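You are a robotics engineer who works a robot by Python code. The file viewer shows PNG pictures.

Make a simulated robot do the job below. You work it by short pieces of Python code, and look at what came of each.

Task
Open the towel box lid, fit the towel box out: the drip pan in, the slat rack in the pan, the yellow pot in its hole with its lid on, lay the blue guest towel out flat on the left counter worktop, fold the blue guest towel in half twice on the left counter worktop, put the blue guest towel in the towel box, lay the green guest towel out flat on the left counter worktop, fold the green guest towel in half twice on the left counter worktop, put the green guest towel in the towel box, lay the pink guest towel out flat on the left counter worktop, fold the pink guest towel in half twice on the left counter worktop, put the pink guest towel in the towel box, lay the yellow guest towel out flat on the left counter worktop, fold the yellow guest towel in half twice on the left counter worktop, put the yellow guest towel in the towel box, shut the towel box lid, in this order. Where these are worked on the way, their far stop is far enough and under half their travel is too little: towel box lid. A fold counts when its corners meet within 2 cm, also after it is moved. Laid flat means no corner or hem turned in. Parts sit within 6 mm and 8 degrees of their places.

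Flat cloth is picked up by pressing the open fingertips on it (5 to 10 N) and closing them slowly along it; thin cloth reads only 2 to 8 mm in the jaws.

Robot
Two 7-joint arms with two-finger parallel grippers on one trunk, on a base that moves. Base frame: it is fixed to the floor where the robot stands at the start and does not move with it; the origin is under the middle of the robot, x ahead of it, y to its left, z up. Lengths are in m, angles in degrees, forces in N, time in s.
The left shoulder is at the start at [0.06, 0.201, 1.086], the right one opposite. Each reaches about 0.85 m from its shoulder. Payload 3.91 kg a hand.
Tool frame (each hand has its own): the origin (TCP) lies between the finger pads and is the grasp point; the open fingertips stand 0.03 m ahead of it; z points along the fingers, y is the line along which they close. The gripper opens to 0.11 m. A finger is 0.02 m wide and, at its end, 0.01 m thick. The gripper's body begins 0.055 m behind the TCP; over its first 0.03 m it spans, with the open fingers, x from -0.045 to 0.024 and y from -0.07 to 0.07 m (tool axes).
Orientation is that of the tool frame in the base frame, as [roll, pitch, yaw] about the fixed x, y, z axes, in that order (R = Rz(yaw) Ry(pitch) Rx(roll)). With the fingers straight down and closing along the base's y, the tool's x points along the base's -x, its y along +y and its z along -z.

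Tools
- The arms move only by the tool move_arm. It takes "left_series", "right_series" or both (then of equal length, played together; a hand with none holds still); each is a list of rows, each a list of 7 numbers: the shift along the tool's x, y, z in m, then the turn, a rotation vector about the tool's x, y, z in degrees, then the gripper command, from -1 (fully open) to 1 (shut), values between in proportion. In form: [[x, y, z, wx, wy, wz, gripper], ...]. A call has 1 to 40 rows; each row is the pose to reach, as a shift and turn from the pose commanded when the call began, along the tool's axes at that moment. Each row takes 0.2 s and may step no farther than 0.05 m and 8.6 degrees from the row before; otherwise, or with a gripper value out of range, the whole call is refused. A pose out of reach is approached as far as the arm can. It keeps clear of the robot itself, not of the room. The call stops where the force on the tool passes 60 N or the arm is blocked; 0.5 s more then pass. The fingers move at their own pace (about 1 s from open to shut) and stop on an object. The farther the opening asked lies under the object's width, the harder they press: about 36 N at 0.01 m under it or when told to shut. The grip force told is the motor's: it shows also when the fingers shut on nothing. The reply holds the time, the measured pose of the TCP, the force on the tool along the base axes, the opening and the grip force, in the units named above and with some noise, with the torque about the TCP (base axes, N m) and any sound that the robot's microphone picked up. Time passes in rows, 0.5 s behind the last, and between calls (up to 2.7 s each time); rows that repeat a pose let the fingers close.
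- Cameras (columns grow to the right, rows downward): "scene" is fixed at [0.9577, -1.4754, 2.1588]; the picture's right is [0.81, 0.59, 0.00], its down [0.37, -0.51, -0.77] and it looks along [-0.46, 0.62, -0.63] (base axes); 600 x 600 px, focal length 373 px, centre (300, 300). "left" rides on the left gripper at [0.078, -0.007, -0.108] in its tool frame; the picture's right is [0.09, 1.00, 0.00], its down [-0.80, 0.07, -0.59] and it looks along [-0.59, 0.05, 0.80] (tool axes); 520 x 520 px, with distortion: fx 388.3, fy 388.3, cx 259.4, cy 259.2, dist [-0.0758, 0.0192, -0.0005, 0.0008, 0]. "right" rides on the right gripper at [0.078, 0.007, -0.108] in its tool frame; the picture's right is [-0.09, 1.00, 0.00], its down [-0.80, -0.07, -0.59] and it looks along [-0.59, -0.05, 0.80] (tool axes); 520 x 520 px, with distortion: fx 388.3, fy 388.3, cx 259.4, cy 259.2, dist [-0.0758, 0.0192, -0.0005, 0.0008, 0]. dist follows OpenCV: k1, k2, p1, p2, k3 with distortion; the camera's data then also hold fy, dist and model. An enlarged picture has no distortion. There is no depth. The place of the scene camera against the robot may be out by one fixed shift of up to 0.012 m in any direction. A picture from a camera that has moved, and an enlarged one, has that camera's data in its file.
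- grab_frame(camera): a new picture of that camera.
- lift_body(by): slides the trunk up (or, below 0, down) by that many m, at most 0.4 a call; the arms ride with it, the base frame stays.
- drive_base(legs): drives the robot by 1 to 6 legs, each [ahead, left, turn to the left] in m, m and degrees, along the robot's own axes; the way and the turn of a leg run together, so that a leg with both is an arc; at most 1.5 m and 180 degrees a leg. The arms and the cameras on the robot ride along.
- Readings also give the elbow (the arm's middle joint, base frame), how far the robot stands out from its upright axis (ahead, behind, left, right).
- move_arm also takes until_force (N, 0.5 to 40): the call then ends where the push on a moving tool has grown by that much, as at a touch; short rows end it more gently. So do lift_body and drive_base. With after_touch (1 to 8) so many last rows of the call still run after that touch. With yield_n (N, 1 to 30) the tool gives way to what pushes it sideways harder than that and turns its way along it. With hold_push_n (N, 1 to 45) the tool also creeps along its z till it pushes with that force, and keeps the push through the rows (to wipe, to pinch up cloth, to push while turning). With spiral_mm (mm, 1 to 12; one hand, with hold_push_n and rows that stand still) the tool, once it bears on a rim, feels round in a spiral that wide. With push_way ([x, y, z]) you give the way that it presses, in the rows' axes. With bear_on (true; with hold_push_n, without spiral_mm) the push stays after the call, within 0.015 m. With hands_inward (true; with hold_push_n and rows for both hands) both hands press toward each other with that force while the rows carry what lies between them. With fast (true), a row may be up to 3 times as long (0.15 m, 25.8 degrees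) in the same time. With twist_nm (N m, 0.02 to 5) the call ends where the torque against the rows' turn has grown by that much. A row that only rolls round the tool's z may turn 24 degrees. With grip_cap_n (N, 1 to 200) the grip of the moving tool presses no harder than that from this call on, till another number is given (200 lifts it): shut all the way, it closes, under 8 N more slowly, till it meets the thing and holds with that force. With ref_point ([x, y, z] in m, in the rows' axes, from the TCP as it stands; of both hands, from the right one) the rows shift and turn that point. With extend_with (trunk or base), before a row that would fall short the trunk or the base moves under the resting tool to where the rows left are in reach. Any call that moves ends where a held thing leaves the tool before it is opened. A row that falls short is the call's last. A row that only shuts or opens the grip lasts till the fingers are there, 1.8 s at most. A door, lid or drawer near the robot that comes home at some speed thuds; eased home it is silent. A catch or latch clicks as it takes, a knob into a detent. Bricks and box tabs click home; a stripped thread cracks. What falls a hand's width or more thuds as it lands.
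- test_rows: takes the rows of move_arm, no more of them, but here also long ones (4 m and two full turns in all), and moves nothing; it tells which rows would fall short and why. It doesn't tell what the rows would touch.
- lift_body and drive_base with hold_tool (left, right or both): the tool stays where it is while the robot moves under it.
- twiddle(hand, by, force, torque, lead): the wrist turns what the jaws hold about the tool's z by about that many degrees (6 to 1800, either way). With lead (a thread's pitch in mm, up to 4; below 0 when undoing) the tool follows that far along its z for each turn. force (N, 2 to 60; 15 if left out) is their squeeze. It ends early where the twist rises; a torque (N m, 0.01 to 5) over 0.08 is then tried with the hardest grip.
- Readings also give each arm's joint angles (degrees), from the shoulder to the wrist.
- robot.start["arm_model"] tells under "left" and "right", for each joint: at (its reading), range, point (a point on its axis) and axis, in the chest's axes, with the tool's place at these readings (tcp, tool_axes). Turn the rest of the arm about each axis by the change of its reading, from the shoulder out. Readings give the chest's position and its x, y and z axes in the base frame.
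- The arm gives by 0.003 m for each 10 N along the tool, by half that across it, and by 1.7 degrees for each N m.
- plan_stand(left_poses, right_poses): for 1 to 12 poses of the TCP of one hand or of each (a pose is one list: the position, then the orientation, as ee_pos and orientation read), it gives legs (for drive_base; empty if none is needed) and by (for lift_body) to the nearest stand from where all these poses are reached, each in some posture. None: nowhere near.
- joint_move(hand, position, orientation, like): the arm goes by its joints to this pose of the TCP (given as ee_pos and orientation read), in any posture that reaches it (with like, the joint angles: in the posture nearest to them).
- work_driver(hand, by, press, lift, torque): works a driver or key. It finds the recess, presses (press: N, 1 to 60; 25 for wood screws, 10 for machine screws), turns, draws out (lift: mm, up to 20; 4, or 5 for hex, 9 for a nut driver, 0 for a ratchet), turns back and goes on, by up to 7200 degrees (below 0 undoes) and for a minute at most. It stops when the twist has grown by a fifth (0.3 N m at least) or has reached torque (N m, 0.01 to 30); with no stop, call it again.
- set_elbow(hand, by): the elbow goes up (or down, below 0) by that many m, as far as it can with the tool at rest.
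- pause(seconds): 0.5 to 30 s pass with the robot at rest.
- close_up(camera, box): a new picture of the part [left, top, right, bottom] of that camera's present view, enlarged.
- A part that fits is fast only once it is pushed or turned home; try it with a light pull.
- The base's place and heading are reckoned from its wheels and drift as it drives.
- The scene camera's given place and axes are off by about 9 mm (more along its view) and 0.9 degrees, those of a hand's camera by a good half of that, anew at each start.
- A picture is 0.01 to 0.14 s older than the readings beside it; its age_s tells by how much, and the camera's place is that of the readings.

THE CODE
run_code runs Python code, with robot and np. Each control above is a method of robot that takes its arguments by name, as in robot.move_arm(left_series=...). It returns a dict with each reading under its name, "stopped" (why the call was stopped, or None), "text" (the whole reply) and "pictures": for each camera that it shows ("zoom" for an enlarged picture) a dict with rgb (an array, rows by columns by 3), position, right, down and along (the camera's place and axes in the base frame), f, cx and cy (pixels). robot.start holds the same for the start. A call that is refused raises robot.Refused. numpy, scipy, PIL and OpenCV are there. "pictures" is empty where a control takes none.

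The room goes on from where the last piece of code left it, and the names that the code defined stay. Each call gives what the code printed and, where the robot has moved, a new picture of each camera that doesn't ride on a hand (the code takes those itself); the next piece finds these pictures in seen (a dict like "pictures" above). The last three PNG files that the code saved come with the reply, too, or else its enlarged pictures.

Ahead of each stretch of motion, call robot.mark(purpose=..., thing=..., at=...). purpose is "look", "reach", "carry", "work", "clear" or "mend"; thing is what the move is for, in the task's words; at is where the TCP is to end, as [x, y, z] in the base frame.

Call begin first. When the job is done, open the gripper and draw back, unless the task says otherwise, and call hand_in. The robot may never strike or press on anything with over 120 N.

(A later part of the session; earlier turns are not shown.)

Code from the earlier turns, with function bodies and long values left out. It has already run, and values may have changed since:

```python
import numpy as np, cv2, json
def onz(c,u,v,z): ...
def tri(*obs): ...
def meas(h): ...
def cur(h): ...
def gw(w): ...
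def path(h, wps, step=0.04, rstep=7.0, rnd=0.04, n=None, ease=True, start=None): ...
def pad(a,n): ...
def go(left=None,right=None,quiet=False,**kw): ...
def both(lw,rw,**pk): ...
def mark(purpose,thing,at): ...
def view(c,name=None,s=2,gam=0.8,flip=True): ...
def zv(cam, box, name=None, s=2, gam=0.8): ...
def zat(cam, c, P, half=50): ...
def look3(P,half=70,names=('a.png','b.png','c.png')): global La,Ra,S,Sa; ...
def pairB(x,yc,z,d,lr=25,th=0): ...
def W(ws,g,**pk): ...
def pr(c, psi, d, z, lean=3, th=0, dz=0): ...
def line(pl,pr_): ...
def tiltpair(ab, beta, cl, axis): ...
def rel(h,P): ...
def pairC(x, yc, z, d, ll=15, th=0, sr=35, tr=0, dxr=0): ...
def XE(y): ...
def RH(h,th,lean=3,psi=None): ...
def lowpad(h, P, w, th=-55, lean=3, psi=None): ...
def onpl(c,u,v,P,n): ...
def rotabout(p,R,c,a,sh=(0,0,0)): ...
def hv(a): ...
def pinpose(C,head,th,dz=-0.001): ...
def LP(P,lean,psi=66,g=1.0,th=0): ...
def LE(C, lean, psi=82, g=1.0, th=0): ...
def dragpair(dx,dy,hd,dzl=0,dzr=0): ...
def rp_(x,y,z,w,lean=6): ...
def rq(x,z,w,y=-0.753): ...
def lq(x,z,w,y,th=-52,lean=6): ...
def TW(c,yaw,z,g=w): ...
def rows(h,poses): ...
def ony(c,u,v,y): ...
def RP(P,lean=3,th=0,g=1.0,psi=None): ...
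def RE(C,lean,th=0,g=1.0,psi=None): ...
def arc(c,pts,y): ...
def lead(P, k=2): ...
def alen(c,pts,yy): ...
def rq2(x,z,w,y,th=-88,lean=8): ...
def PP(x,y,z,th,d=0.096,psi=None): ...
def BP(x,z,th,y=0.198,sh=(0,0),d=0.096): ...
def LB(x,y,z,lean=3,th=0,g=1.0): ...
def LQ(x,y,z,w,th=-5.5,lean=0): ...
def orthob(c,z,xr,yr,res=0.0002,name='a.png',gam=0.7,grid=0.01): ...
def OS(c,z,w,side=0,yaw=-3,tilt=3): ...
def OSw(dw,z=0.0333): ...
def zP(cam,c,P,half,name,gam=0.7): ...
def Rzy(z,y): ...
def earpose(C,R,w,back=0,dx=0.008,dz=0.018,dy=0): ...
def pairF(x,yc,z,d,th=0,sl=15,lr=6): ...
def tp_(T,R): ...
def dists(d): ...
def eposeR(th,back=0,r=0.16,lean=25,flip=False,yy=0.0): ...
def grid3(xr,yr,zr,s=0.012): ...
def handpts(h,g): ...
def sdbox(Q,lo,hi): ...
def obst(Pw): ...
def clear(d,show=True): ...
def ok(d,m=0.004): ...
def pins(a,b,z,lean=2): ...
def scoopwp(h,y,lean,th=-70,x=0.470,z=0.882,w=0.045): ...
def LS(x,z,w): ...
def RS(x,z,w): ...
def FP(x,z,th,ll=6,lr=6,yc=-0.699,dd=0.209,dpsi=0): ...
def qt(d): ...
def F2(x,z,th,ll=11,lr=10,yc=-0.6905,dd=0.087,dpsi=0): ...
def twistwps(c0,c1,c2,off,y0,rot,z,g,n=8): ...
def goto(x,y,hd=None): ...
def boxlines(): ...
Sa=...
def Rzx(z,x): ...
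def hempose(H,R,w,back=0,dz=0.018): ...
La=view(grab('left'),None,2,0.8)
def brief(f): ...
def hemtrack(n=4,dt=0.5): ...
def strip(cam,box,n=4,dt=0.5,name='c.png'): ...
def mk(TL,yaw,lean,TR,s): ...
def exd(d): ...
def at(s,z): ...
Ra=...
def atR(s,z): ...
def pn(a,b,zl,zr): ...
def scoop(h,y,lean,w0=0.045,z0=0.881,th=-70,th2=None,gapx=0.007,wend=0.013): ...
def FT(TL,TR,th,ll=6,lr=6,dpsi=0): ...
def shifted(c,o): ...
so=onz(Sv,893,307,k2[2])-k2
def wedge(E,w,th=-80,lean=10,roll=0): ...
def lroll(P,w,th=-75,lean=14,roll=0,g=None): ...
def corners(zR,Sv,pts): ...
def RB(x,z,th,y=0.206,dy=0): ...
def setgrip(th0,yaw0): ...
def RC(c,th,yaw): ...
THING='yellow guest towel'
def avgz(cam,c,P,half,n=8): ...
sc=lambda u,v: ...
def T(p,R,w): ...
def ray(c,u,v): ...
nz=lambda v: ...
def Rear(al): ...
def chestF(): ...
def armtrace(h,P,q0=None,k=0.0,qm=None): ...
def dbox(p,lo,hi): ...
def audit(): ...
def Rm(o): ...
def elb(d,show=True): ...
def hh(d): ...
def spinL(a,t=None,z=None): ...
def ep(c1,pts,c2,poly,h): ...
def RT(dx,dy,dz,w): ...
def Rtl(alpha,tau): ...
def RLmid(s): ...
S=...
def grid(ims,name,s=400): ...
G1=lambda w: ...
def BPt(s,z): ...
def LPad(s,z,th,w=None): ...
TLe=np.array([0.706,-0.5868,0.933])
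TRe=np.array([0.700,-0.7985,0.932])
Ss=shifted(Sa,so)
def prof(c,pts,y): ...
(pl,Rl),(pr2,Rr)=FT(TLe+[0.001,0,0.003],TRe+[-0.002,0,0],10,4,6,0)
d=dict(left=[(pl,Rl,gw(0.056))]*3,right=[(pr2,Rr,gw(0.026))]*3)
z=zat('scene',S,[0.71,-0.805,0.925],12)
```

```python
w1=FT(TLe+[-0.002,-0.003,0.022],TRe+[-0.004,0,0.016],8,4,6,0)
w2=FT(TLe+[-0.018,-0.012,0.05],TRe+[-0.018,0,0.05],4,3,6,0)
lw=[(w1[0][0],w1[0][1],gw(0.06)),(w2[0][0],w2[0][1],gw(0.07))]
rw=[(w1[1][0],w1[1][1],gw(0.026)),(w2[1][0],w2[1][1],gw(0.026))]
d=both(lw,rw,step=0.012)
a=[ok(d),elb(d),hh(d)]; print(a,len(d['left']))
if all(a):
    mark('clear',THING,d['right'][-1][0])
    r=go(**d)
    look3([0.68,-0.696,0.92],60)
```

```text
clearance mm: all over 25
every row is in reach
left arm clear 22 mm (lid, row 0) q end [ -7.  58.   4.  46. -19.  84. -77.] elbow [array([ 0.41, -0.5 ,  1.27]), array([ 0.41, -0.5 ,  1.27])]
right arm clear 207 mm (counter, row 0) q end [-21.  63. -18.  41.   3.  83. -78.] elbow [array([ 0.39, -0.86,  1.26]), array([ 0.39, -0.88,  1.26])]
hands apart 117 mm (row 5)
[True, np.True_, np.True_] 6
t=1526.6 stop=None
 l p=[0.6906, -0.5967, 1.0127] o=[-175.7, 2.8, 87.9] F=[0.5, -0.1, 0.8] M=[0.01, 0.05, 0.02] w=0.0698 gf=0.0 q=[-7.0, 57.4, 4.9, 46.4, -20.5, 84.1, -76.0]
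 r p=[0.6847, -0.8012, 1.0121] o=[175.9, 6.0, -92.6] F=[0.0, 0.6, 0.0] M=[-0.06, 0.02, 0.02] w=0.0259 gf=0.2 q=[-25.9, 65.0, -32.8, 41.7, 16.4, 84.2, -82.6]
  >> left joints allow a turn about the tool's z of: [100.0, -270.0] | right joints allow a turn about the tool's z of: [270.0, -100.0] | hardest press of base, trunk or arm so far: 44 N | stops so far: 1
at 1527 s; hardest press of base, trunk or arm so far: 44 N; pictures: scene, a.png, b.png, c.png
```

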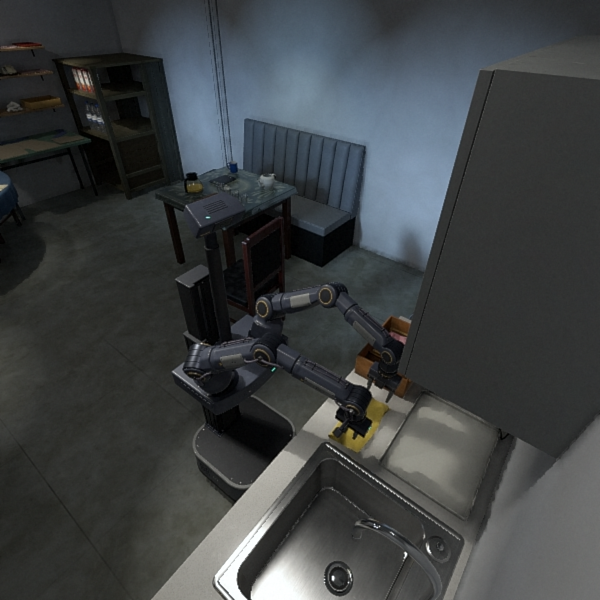

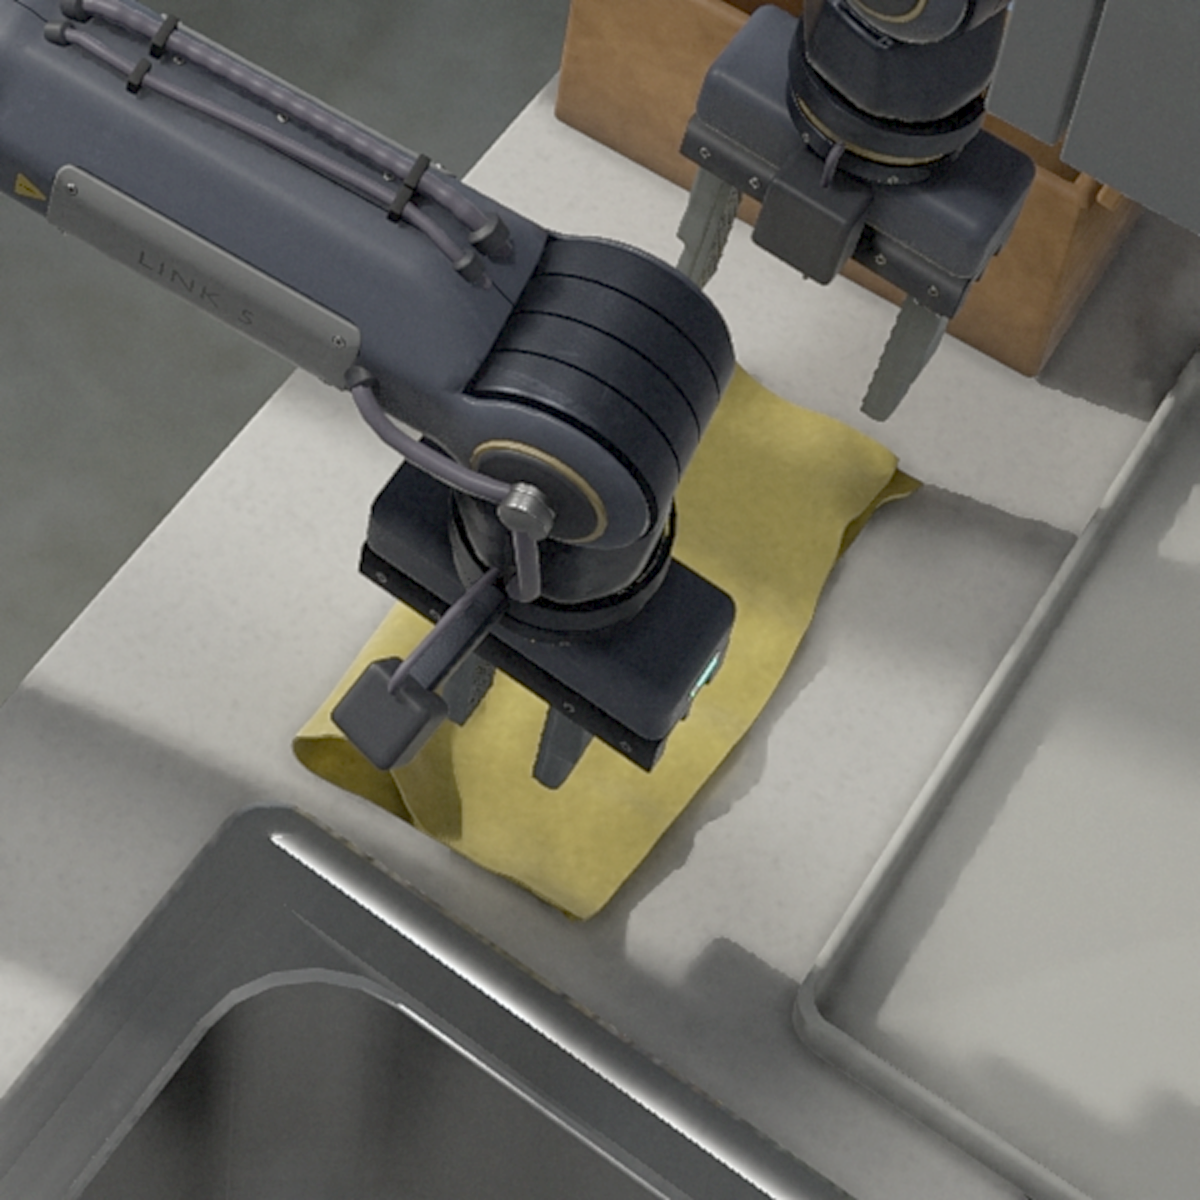

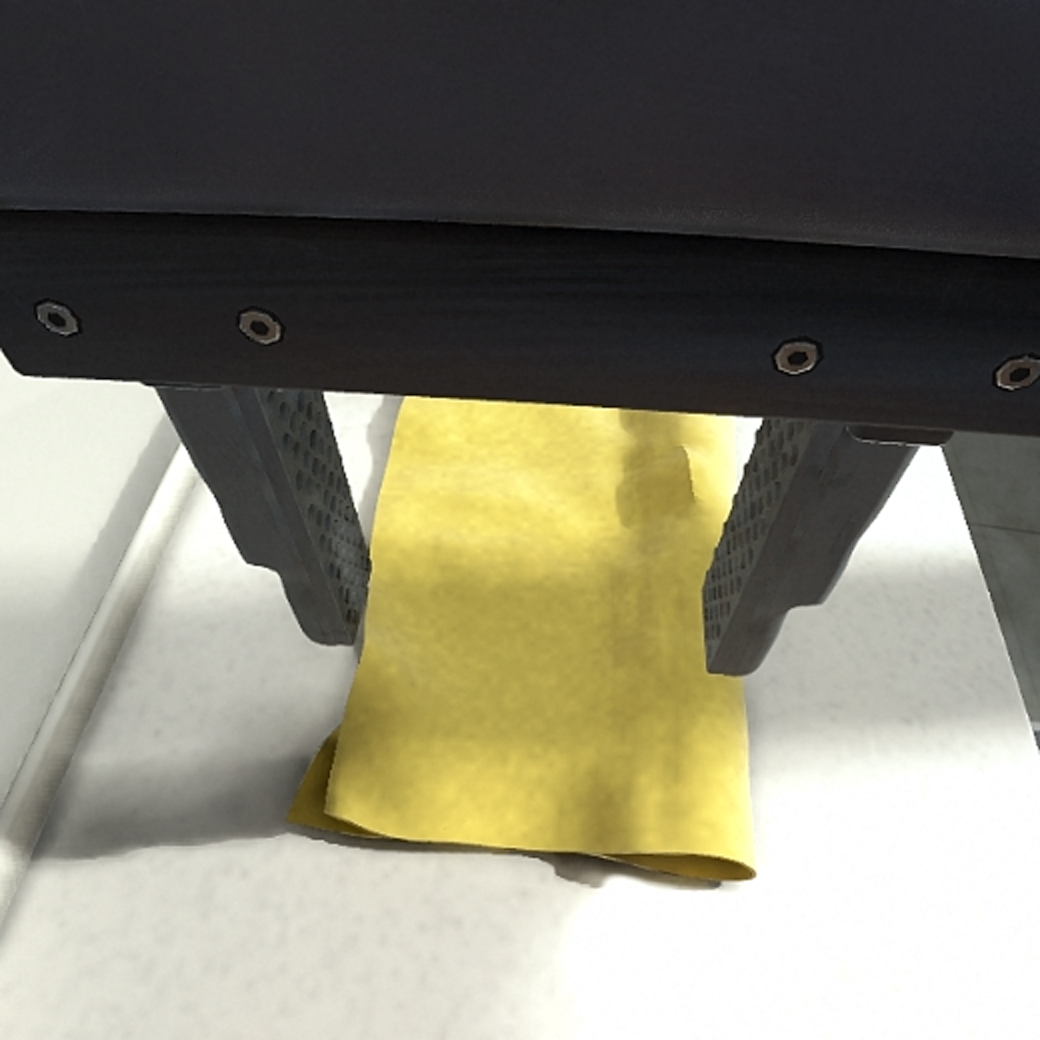

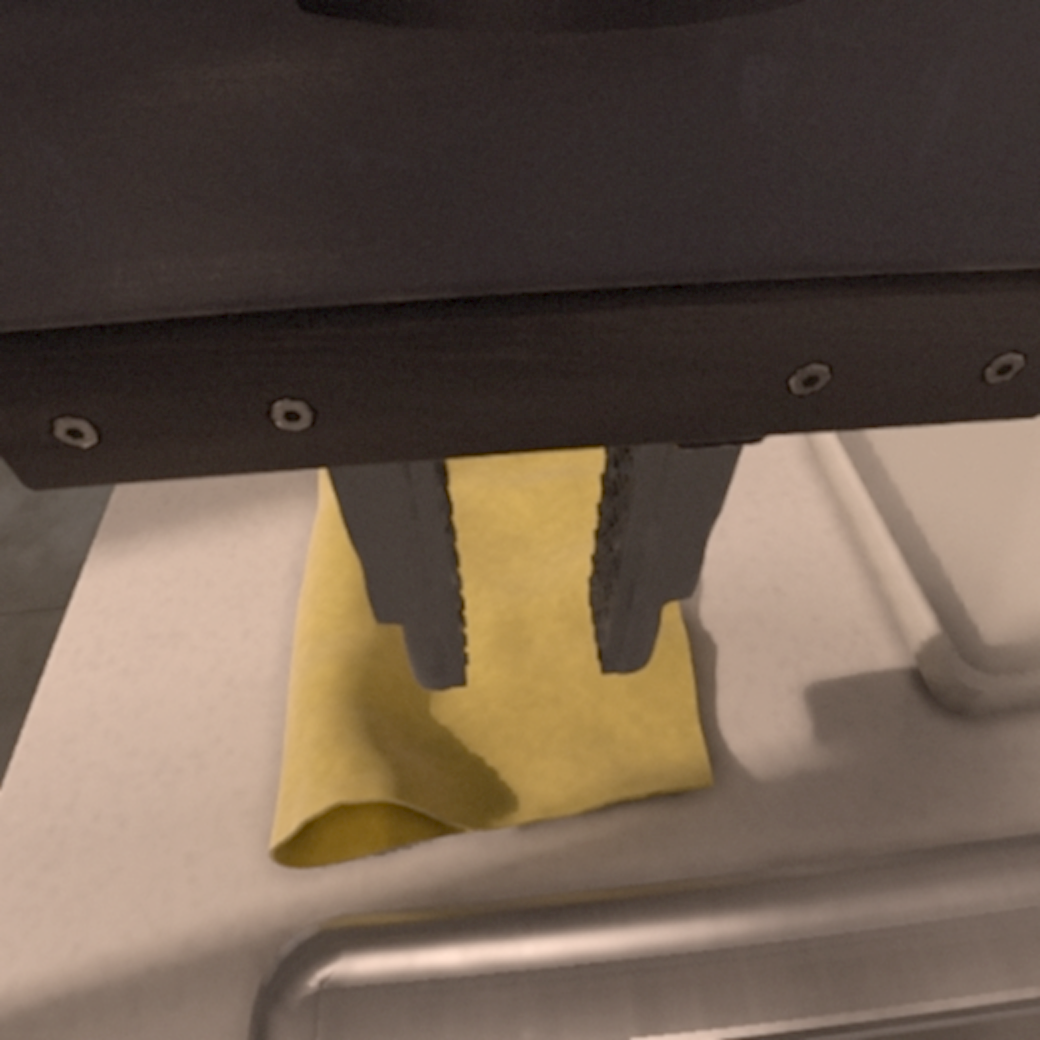

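```python
Ss=shifted(Sa,so)
print('NL',tri((La,326,812),(Ss,897,459)),'FL',tri((La,286,821),(Ss,922,485)))
print('NR',onz(Ra,712,784,0.914),onz(Ss,588,919,0.914))
print('nose L',onz(La,756,873,0.918),'nose R',onz(Ra,271,853,0.92))
print('nose pts',[onz(La,u,v,0.917).round(4) for u,v in [(748,760),(742,680),(735,430)]],[onz(Ra,u,v,0.92).round(4) for u,v in [(288,720),(300,600),(320,475)]])
print('hem pts',[onz(La,u,v,0.914).round(4) for u,v in [(340,730),(362,640),(378,500),(403,400)]],[onz(Ra,u,v,0.914).round(4) for u,v in [(698,700),(680,605)]])
zv('right',[600,710,760,850],'b.png',2,0.6)
z=zat('scene',S,[0.72,-0.805,0.915],8); Sv=view(z,'c.png',2,0.6,flip=False)
```

```text
NL (array([ 0.7341, -0.5751,  0.92  ]), [0.0006, 0.0006]) FL (array([ 0.7455, -0.5743,  0.912 ]), [0.0008, 0.0008])
NR [ 0.7262 -0.8069  0.914 ] [ 0.7296 -0.8066  0.914 ]
nose L [ 0.6241 -0.5681  0.918 ] nose R [ 0.6086 -0.809   0.92  ]
nose pts [array([ 0.622 , -0.5986,  0.917 ]), array([ 0.6206, -0.6234,  0.917 ]), array([ 0.6089, -0.7301,  0.917 ])] [array([ 0.6107, -0.7706,  0.92  ]), array([ 0.6117, -0.7268,  0.92  ]), array([ 0.6157, -0.668 ,  0.92  ])]
hem pts [array([ 0.7351, -0.5997,  0.914 ]), array([ 0.7339, -0.6283,  0.914 ]), array([ 0.7377, -0.6825,  0.914 ]), array([ 0.7363, -0.7327,  0.914 ])] [array([ 0.7295, -0.7816,  0.914 ]), array([ 0.7332, -0.7478,  0.914 ])]
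at 1527 s; hardest press of base, trunk or arm so far: 44 N; pictures: b.png, c.png
```

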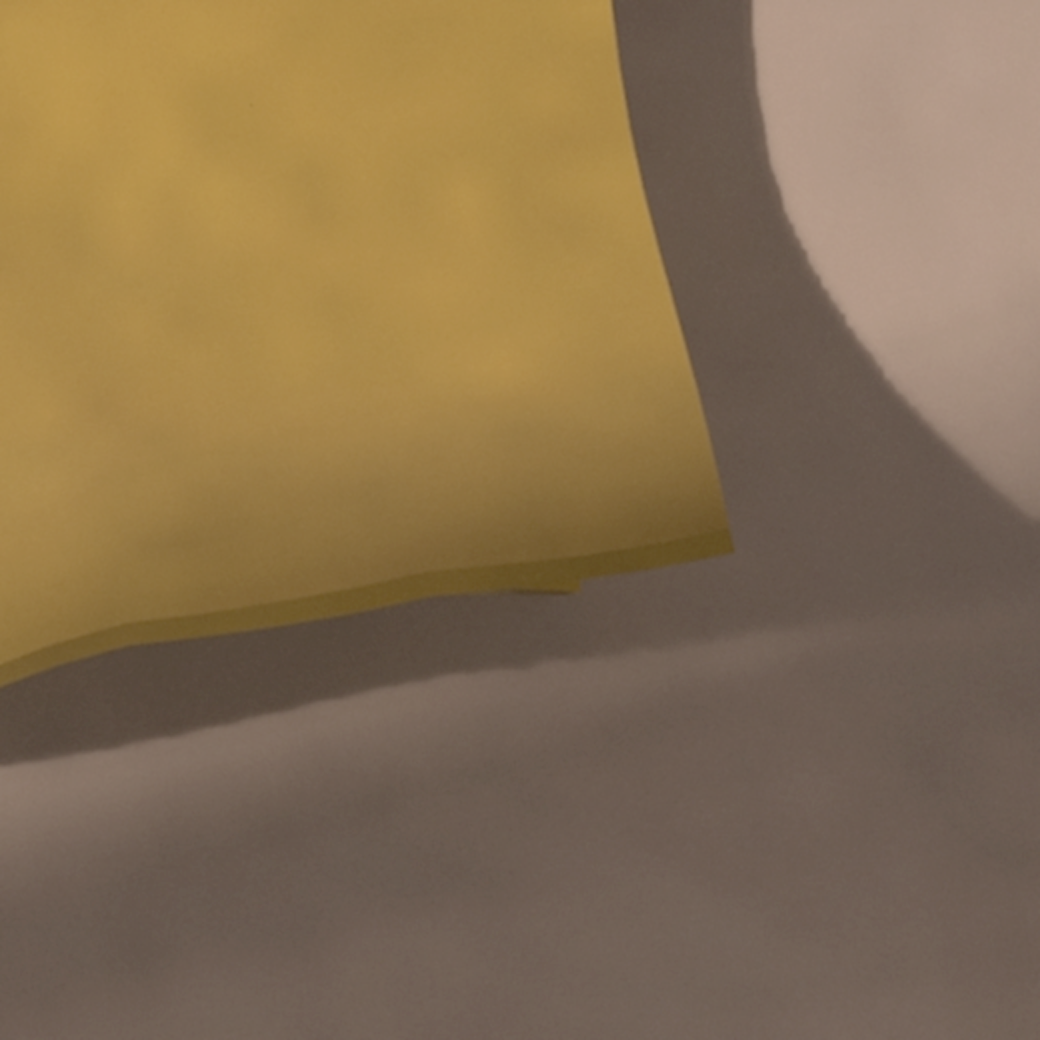

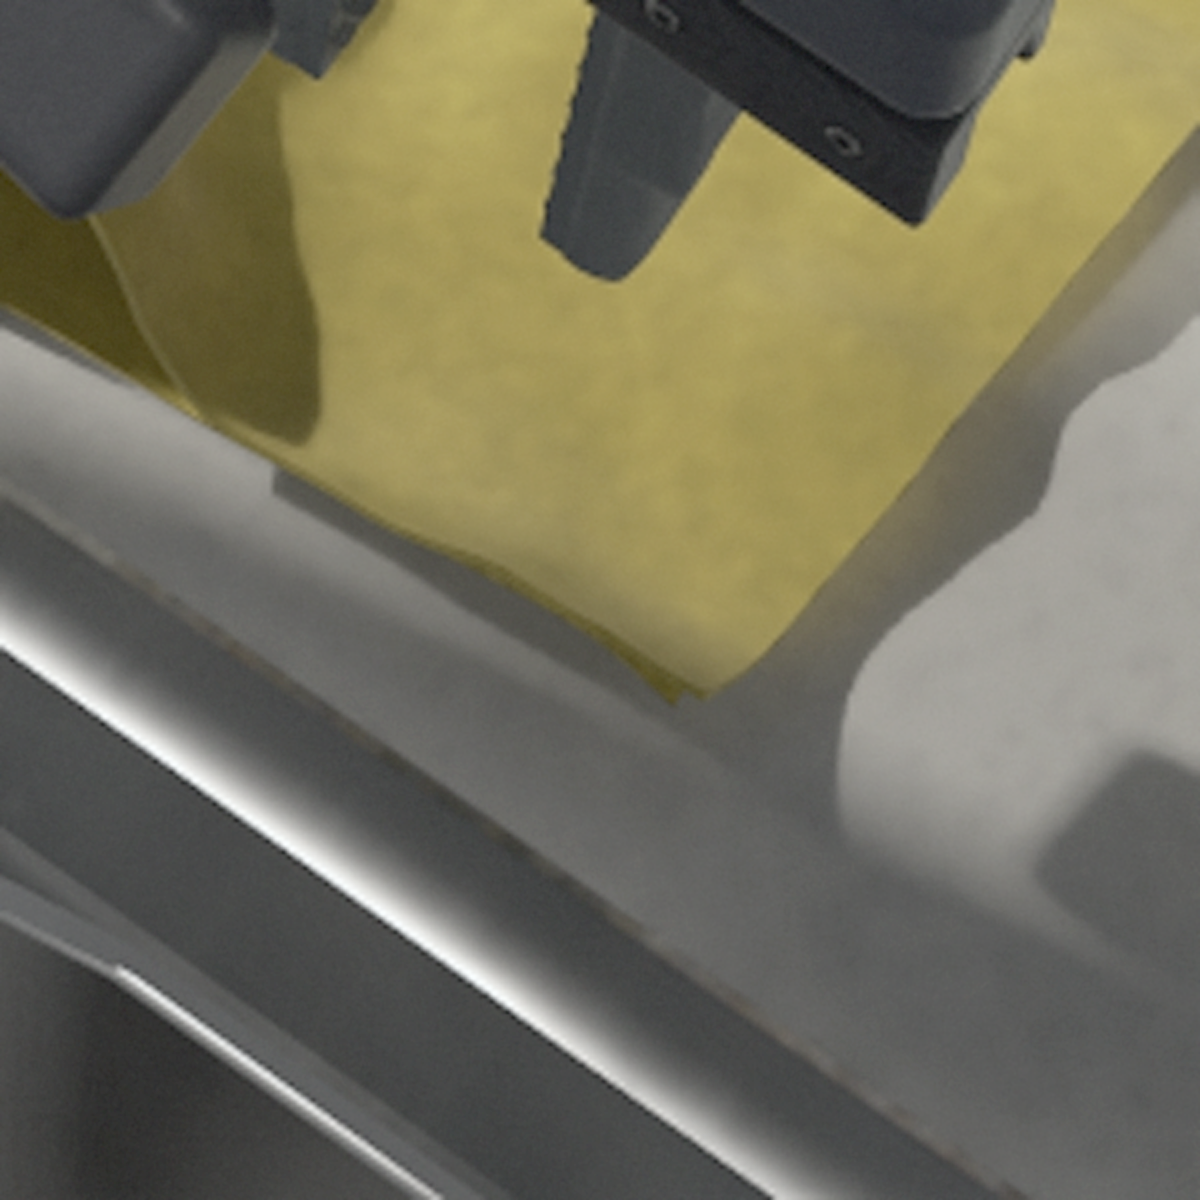

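```python
cc=np.array([0.678,-0.690])
g=gw(0.098)
lw=[TW([0.680,-0.640],130,0.985,g),TW([0.678,-0.685],170,0.958,g),TW(cc,176,0.930,g),TW(cc,176,0.9096,g)]
rw=[RP([0.60,-0.825,1.0],6,th=-10,g=gw(0.04)),lowpad('right',[0.50,-0.80,0.965],0.05,-35,12),lowpad('right',[0.458,-0.77,0.92],0.056,-58,15),lowpad('right',[0.452,-0.750,0.882],0.056,-70,15)]
d=both(lw,rw,step=0.035)
a=[ok(d,0.002),elb(d),hh(d)]; print(a,len(d['left']))
print([(np.round(p+0.03*R[:,2],3).tolist()) for p,R,g_ in d['left']])
```

```text
clearance mm: l fingers-counter 2 (row 28)
left hand would fall short: row 19, 20, 21, 22 (row 19: joint 7 at its end (1 is at the shoulder); short by 0.003 m and 7.0 degrees; another posture of the arm reaches the last pose; with extend_with the robot looks for a place from which the rows are in reach)
left arm clear 53 mm (lid, row 0) q end [  -3.   68.   31.   53.  -49.   77. -146.] elbow [array([ 0.45, -0.47,  1.15]), array([ 0.44, -0.5 ,  1.21])]
right arm clear 229 mm (counter, row 21) q end [-76.  80. -35. 143.  27. -73. -50.] elbow [array([ 0.29, -0.71,  1.28]), array([ 0.2 , -0.64,  1.25])]
hands apart 114 mm (row 2)
[False, np.True_, np.True_] 29
[[0.688, -0.6, 0.983], [0.687, -0.602, 0.983], [0.687, -0.604, 0.983], [0.686, -0.606, 0.983], [0.686, -0.608, 0.983], [0.685, -0.61, 0.984], [0.685, -0.612, 0.984], [0.684, -0.614, 0.984], [0.684, -0.616, 0.984], [0.684, -0.618, 0.984], [0.683, -0.62, 0.984], [0.683, -0.622, 0.984], [0.683, -0.624, 0.984], [0.682, -0.626, 0.984], [0.682, -0.628, 0.984], [0.682, -0.63, 0.983], [0.682, -0.632, 0.983], [0.681, -0.634, 0.983], [0.681, -0.636, 0.982], [0.681, -0.639, 0.982], [0.681, -0.642, 0.981], [0.68, -0.65, 0.978], [0.679, -0.657, 0.974], [0.679, -0.665, 0.97], [0.679, -0.672, 0.965], [0.678, -0.677, 0.961], [0.678, -0.687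, 0.946], [0.678, -0.69, 0.922], [0.678, -0.69, 0.91]]
at 1527 s; hardest press of base, trunk or arm so far: 44 N; pictures: scene
```

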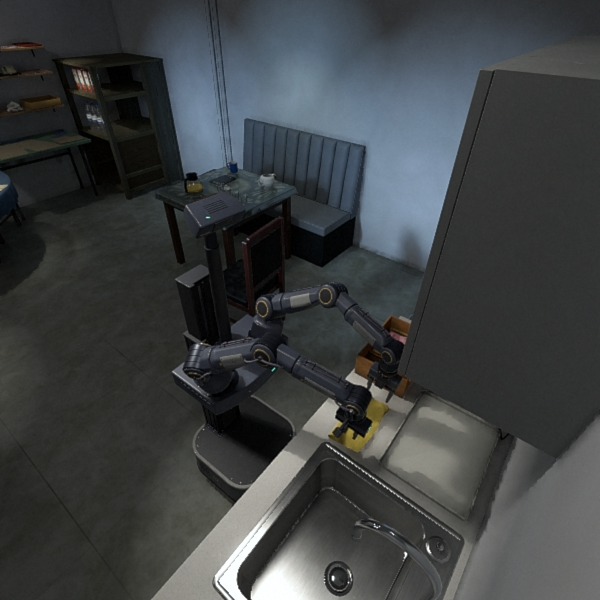

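```python
print(TW(cc,-92,0.96,g)[1].round(2),cur('left')[1].round(2))
lw=[TW([0.678,-0.640],-122,0.982,g),TW([0.678,-0.684],-172,0.958,g),TW(cc,-184,0.932,g),TW(cc,-184,0.9096,g)]
d=both(lw,rw,step=0.035)
a=[ok(d,0.002),elb(d),hh(d)]; print(a,len(d['left']))
print([(np.round(p+0.03*R[:,2],3).tolist()) for p,R,g_ in d['left']])
print([(np.round(p+0.03*R[:,2],3).tolist()) for p,R,g_ in d['right']])
```

```text
[[ 0.03  1.    0.  ]
 [ 1.   -0.03  0.  ]
 [ 0.    0.   -1.  ]] [[ 0.04  1.   -0.07]
 [ 1.   -0.04 -0.05]
 [-0.05 -0.07 -1.  ]]
clearance mm: l fingers-counter 2 (row 15)
every row is in reach
left arm clear 60 mm (lid, row 0) q end [ -10.   65.   15.   53.  -34.   73. -152.] elbow [array([ 0.43, -0.52,  1.23]), array([ 0.43, -0.53,  1.24])]
right arm clear 229 mm (counter, row 11) q end [-74.  79. -33. 143.  27. -74. -53.] elbow [array([ 0.29, -0.71,  1.28]), array([ 0.21, -0.65,  1.26])]
hands apart 111 mm (row 1)
[True, np.True_, np.True_] 16
[[0.687, -0.604, 0.983], [0.684, -0.613, 0.983], [0.682, -0.622, 0.982], [0.681, -0.631, 0.981], [0.68, -0.64, 0.979], [0.679, -0.646, 0.977], [0.678, -0.652, 0.975], [0.678, -0.657, 0.972], [0.678, -0.663, 0.969], [0.678, -0.668, 0.966], [0.678, -0.673, 0.963], [0.678, -0.677, 0.96], [0.678, -0.684, 0.952], [0.678, -0.688, 0.938], [0.678, -0.69, 0.921], [0.678, -0.69, 0.91]]
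[[0.668, -0.803, 0.985], [0.644, -0.811, 0.99], [0.621, -0.817, 0.995], [0.598, -0.82, 0.995], [0.582, -0.818, 0.994], [0.565, -0.814, 0.99], [0.548, -0.809, 0.986], [0.532, -0.803, 0.98], [0.518, -0.797, 0.974], [0.506, -0.791, 0.967], [0.494, -0.784, 0.959], [0.485, -0.777, 0.951], [0.477, -0.77, 0.942], [0.467, -0.76, 0.926], [0.463, -0.754, 0.914], [0.462, -0.75, 0.908]]
at 1527 s; hardest press of base, trunk or arm so far: 44 N; pictures: scene
```

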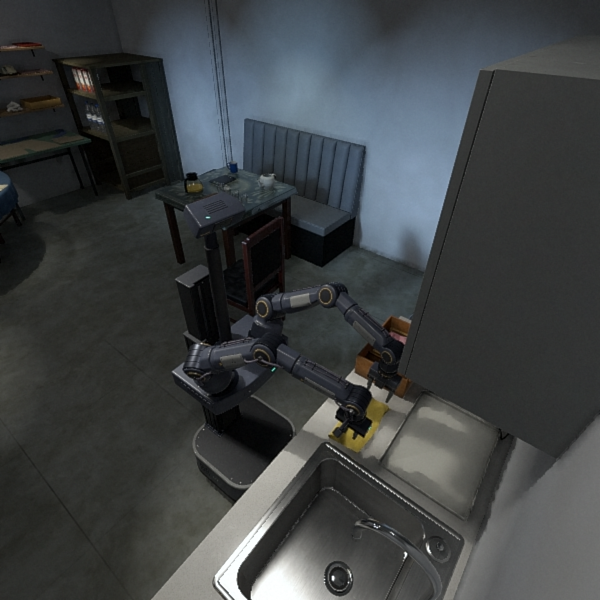

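```python
d['left']=d['left'][:-1]+[TW(cc,-184,0.9135,g),TW(cc,-184,0.9098,g)]
d['right']=pad(d['right'],len(d['left']))
mark('reach',THING,d['left'][-1][0])
r=go(**d)
look3([0.66,-0.696,0.92],60)
```

```text
t=1530.6 stop=None
 l p=[0.6784, -0.6894, 0.942] o=[180.0, -0.1, -4.0] F=[-0.4, 1.1, 6.5] M=[0.02, 0.05, 0.02] w=0.0979 gf=0.1 q=[-8.6, 65.1, 18.1, 53.2, -37.3, 73.5, -150.3]
 r p=[0.434, -0.7567, 0.9185] o=[-109.2, 5.1, -78.1] F=[1.1, 0.3, -0.6] M=[0.01, 0.0, -0.03] w=0.0547 gf=0.0 q=[-57.2, 71.1, -20.5, 143.4, 27.1, -83.8, -70.3]
  >> left joints allow a turn about the tool's z of: [20.0, -310.0] | right joints allow a turn about the tool's z of: [360.0, -90.0] | hardest press of base, trunk or arm so far: 44 N | stops so far: 1
at 1531 s; hardest press of base, trunk or arm so far: 44 N; pictures: scene, a.png, b.png, c.png
```

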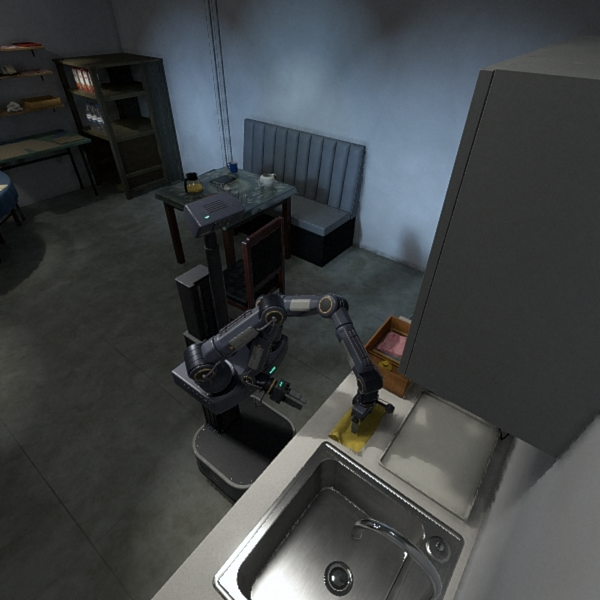

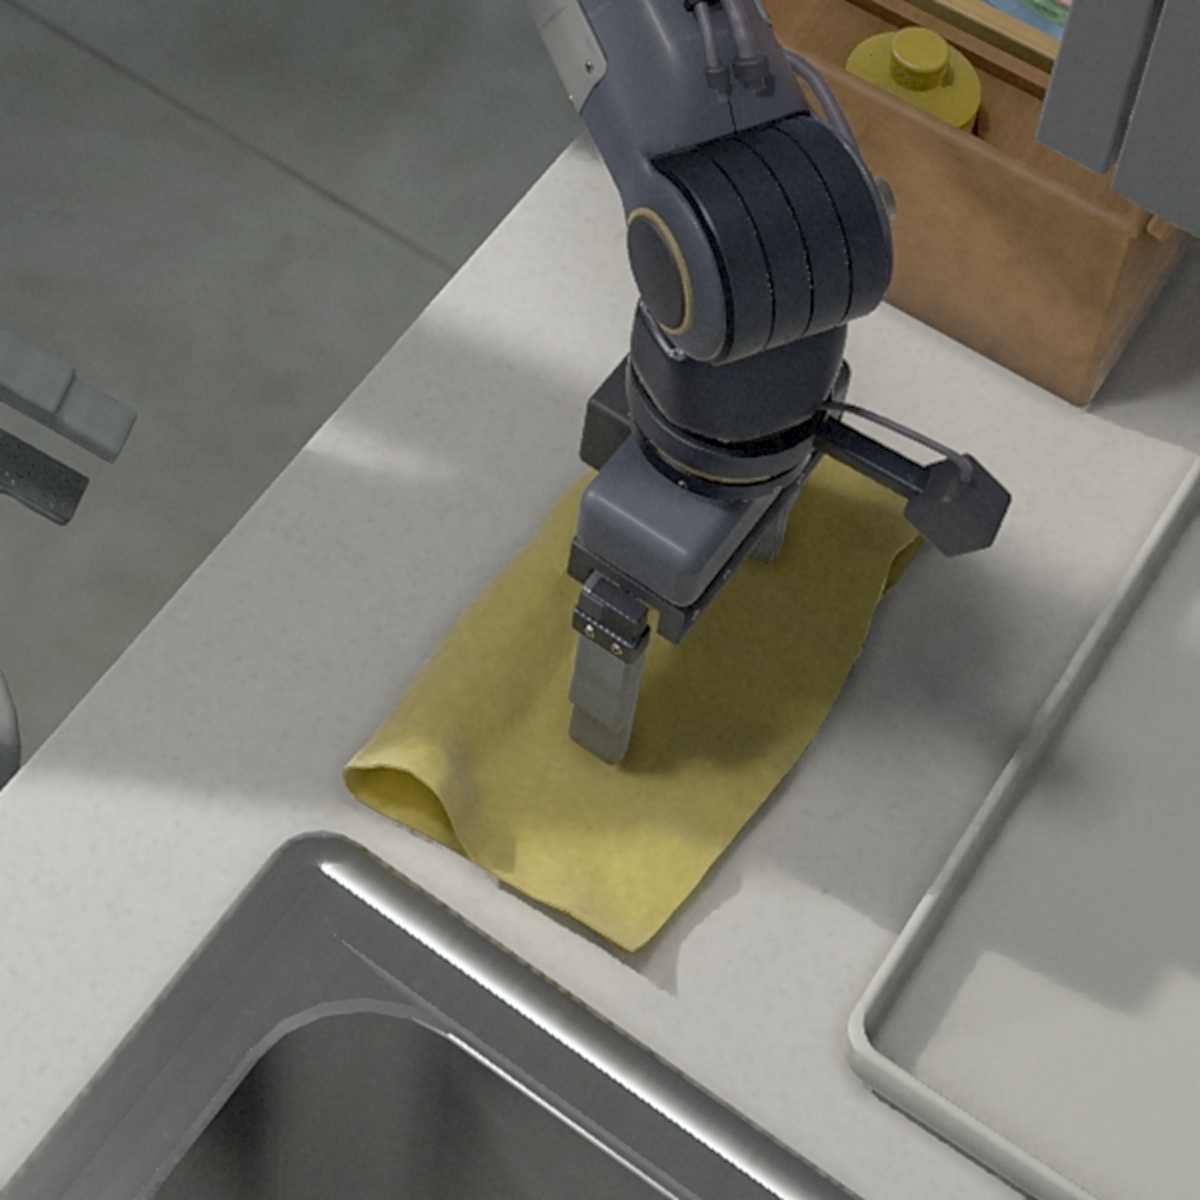

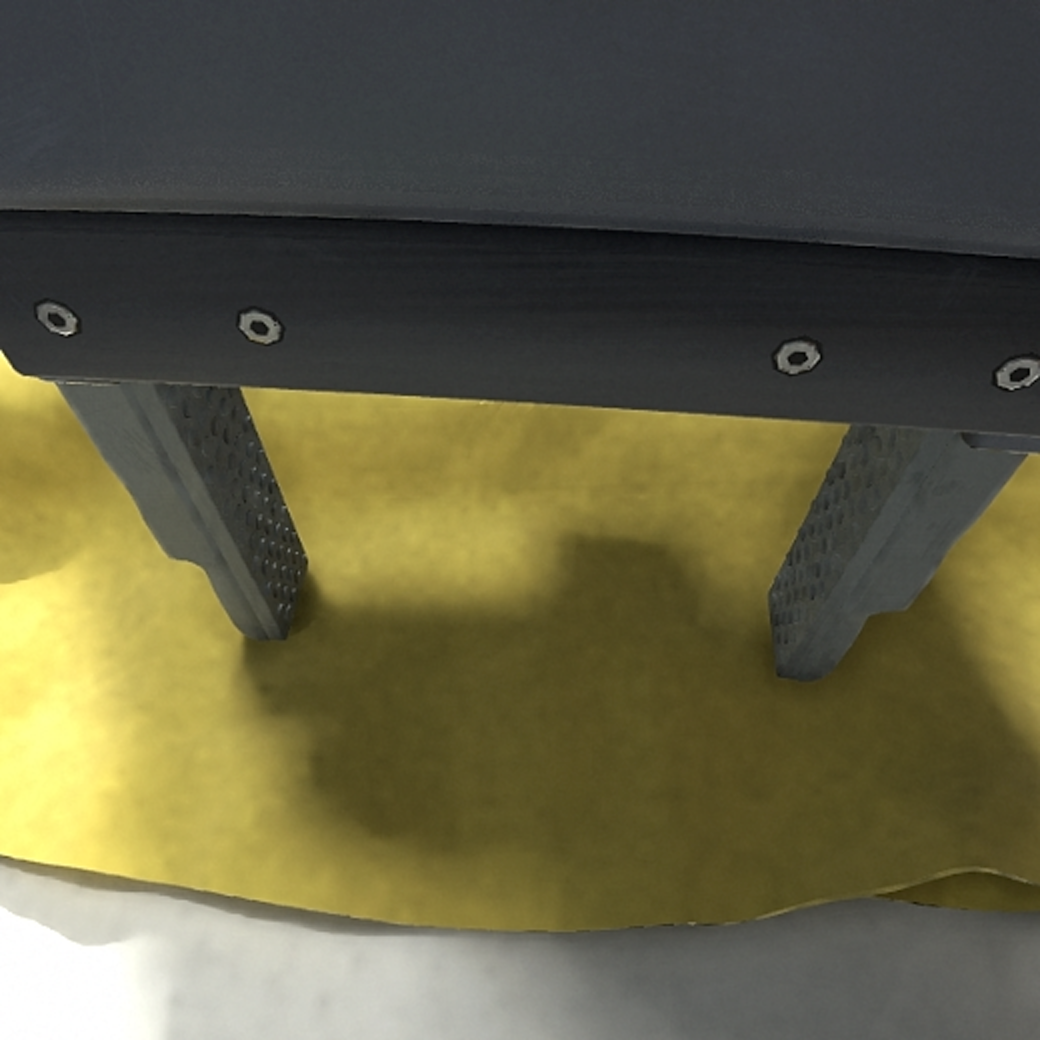

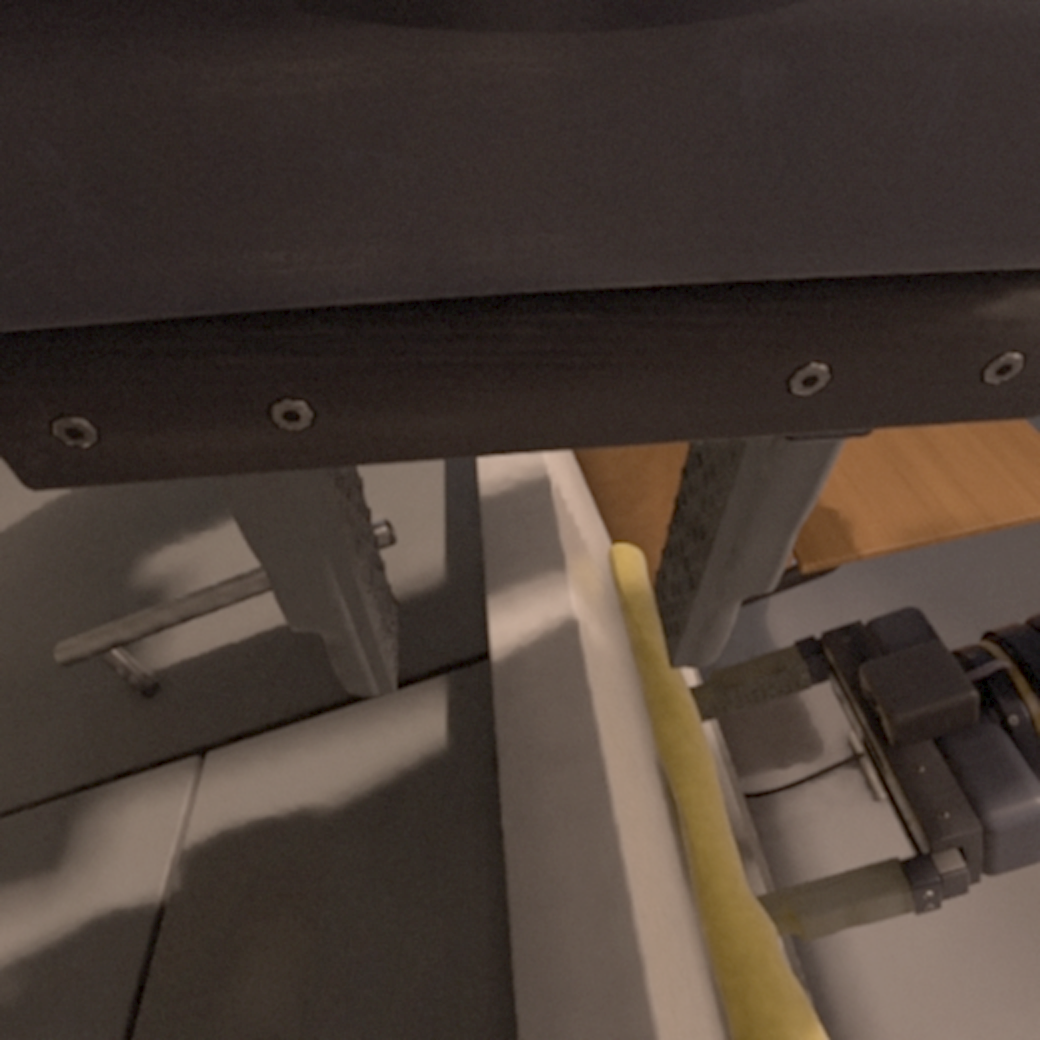

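```python
lw=[TW([0.664,-0.674],-156,0.9098,g),TW([0.649,-0.677],-126,0.9098,g),TW([0.615,-0.692],-92.5,0.9098,g)]
P=path('left',lw,step=0.012,rstep=5.5)
d=dict(left=P)
a=[ok(d,0.002),elb(d)]; print(a,len(P))
if all(a):
    mark('work',THING,P[-1][0])
    r=go(**d)
    look3([0.60,-0.696,0.92],60)
```

```text
clearance mm: l fingers-counter 2 (row 5)
every row is in reach
left arm clear 149 mm (lid, row 4) q end [-18.  55.  -0.  73. -22.  61. -60.] elbow [array([ 0.39, -0.54,  1.3 ]), array([ 0.39, -0.54,  1.3 ])]
[True, np.True_] 18
t=1534.4 stop=None
 l p=[0.6159, -0.6917, 0.942] o=[179.9, 0.0, 87.2] F=[1.4, 1.2, 7.4] M=[0.02, 0.13, -0.02] w=0.0979 gf=0.1 q=[-18.3, 54.7, 0.5, 72.9, -22.4, 60.8, -59.6]
  >> left joints allow a turn about the tool's z of: [130.0, -130.0] | hardest press of base, trunk or arm so far: 44 N | stops so far: 1
at 1534 s; hardest press of base, trunk or arm so far: 44 N; pictures: scene, a.png, b.png, c.png
```

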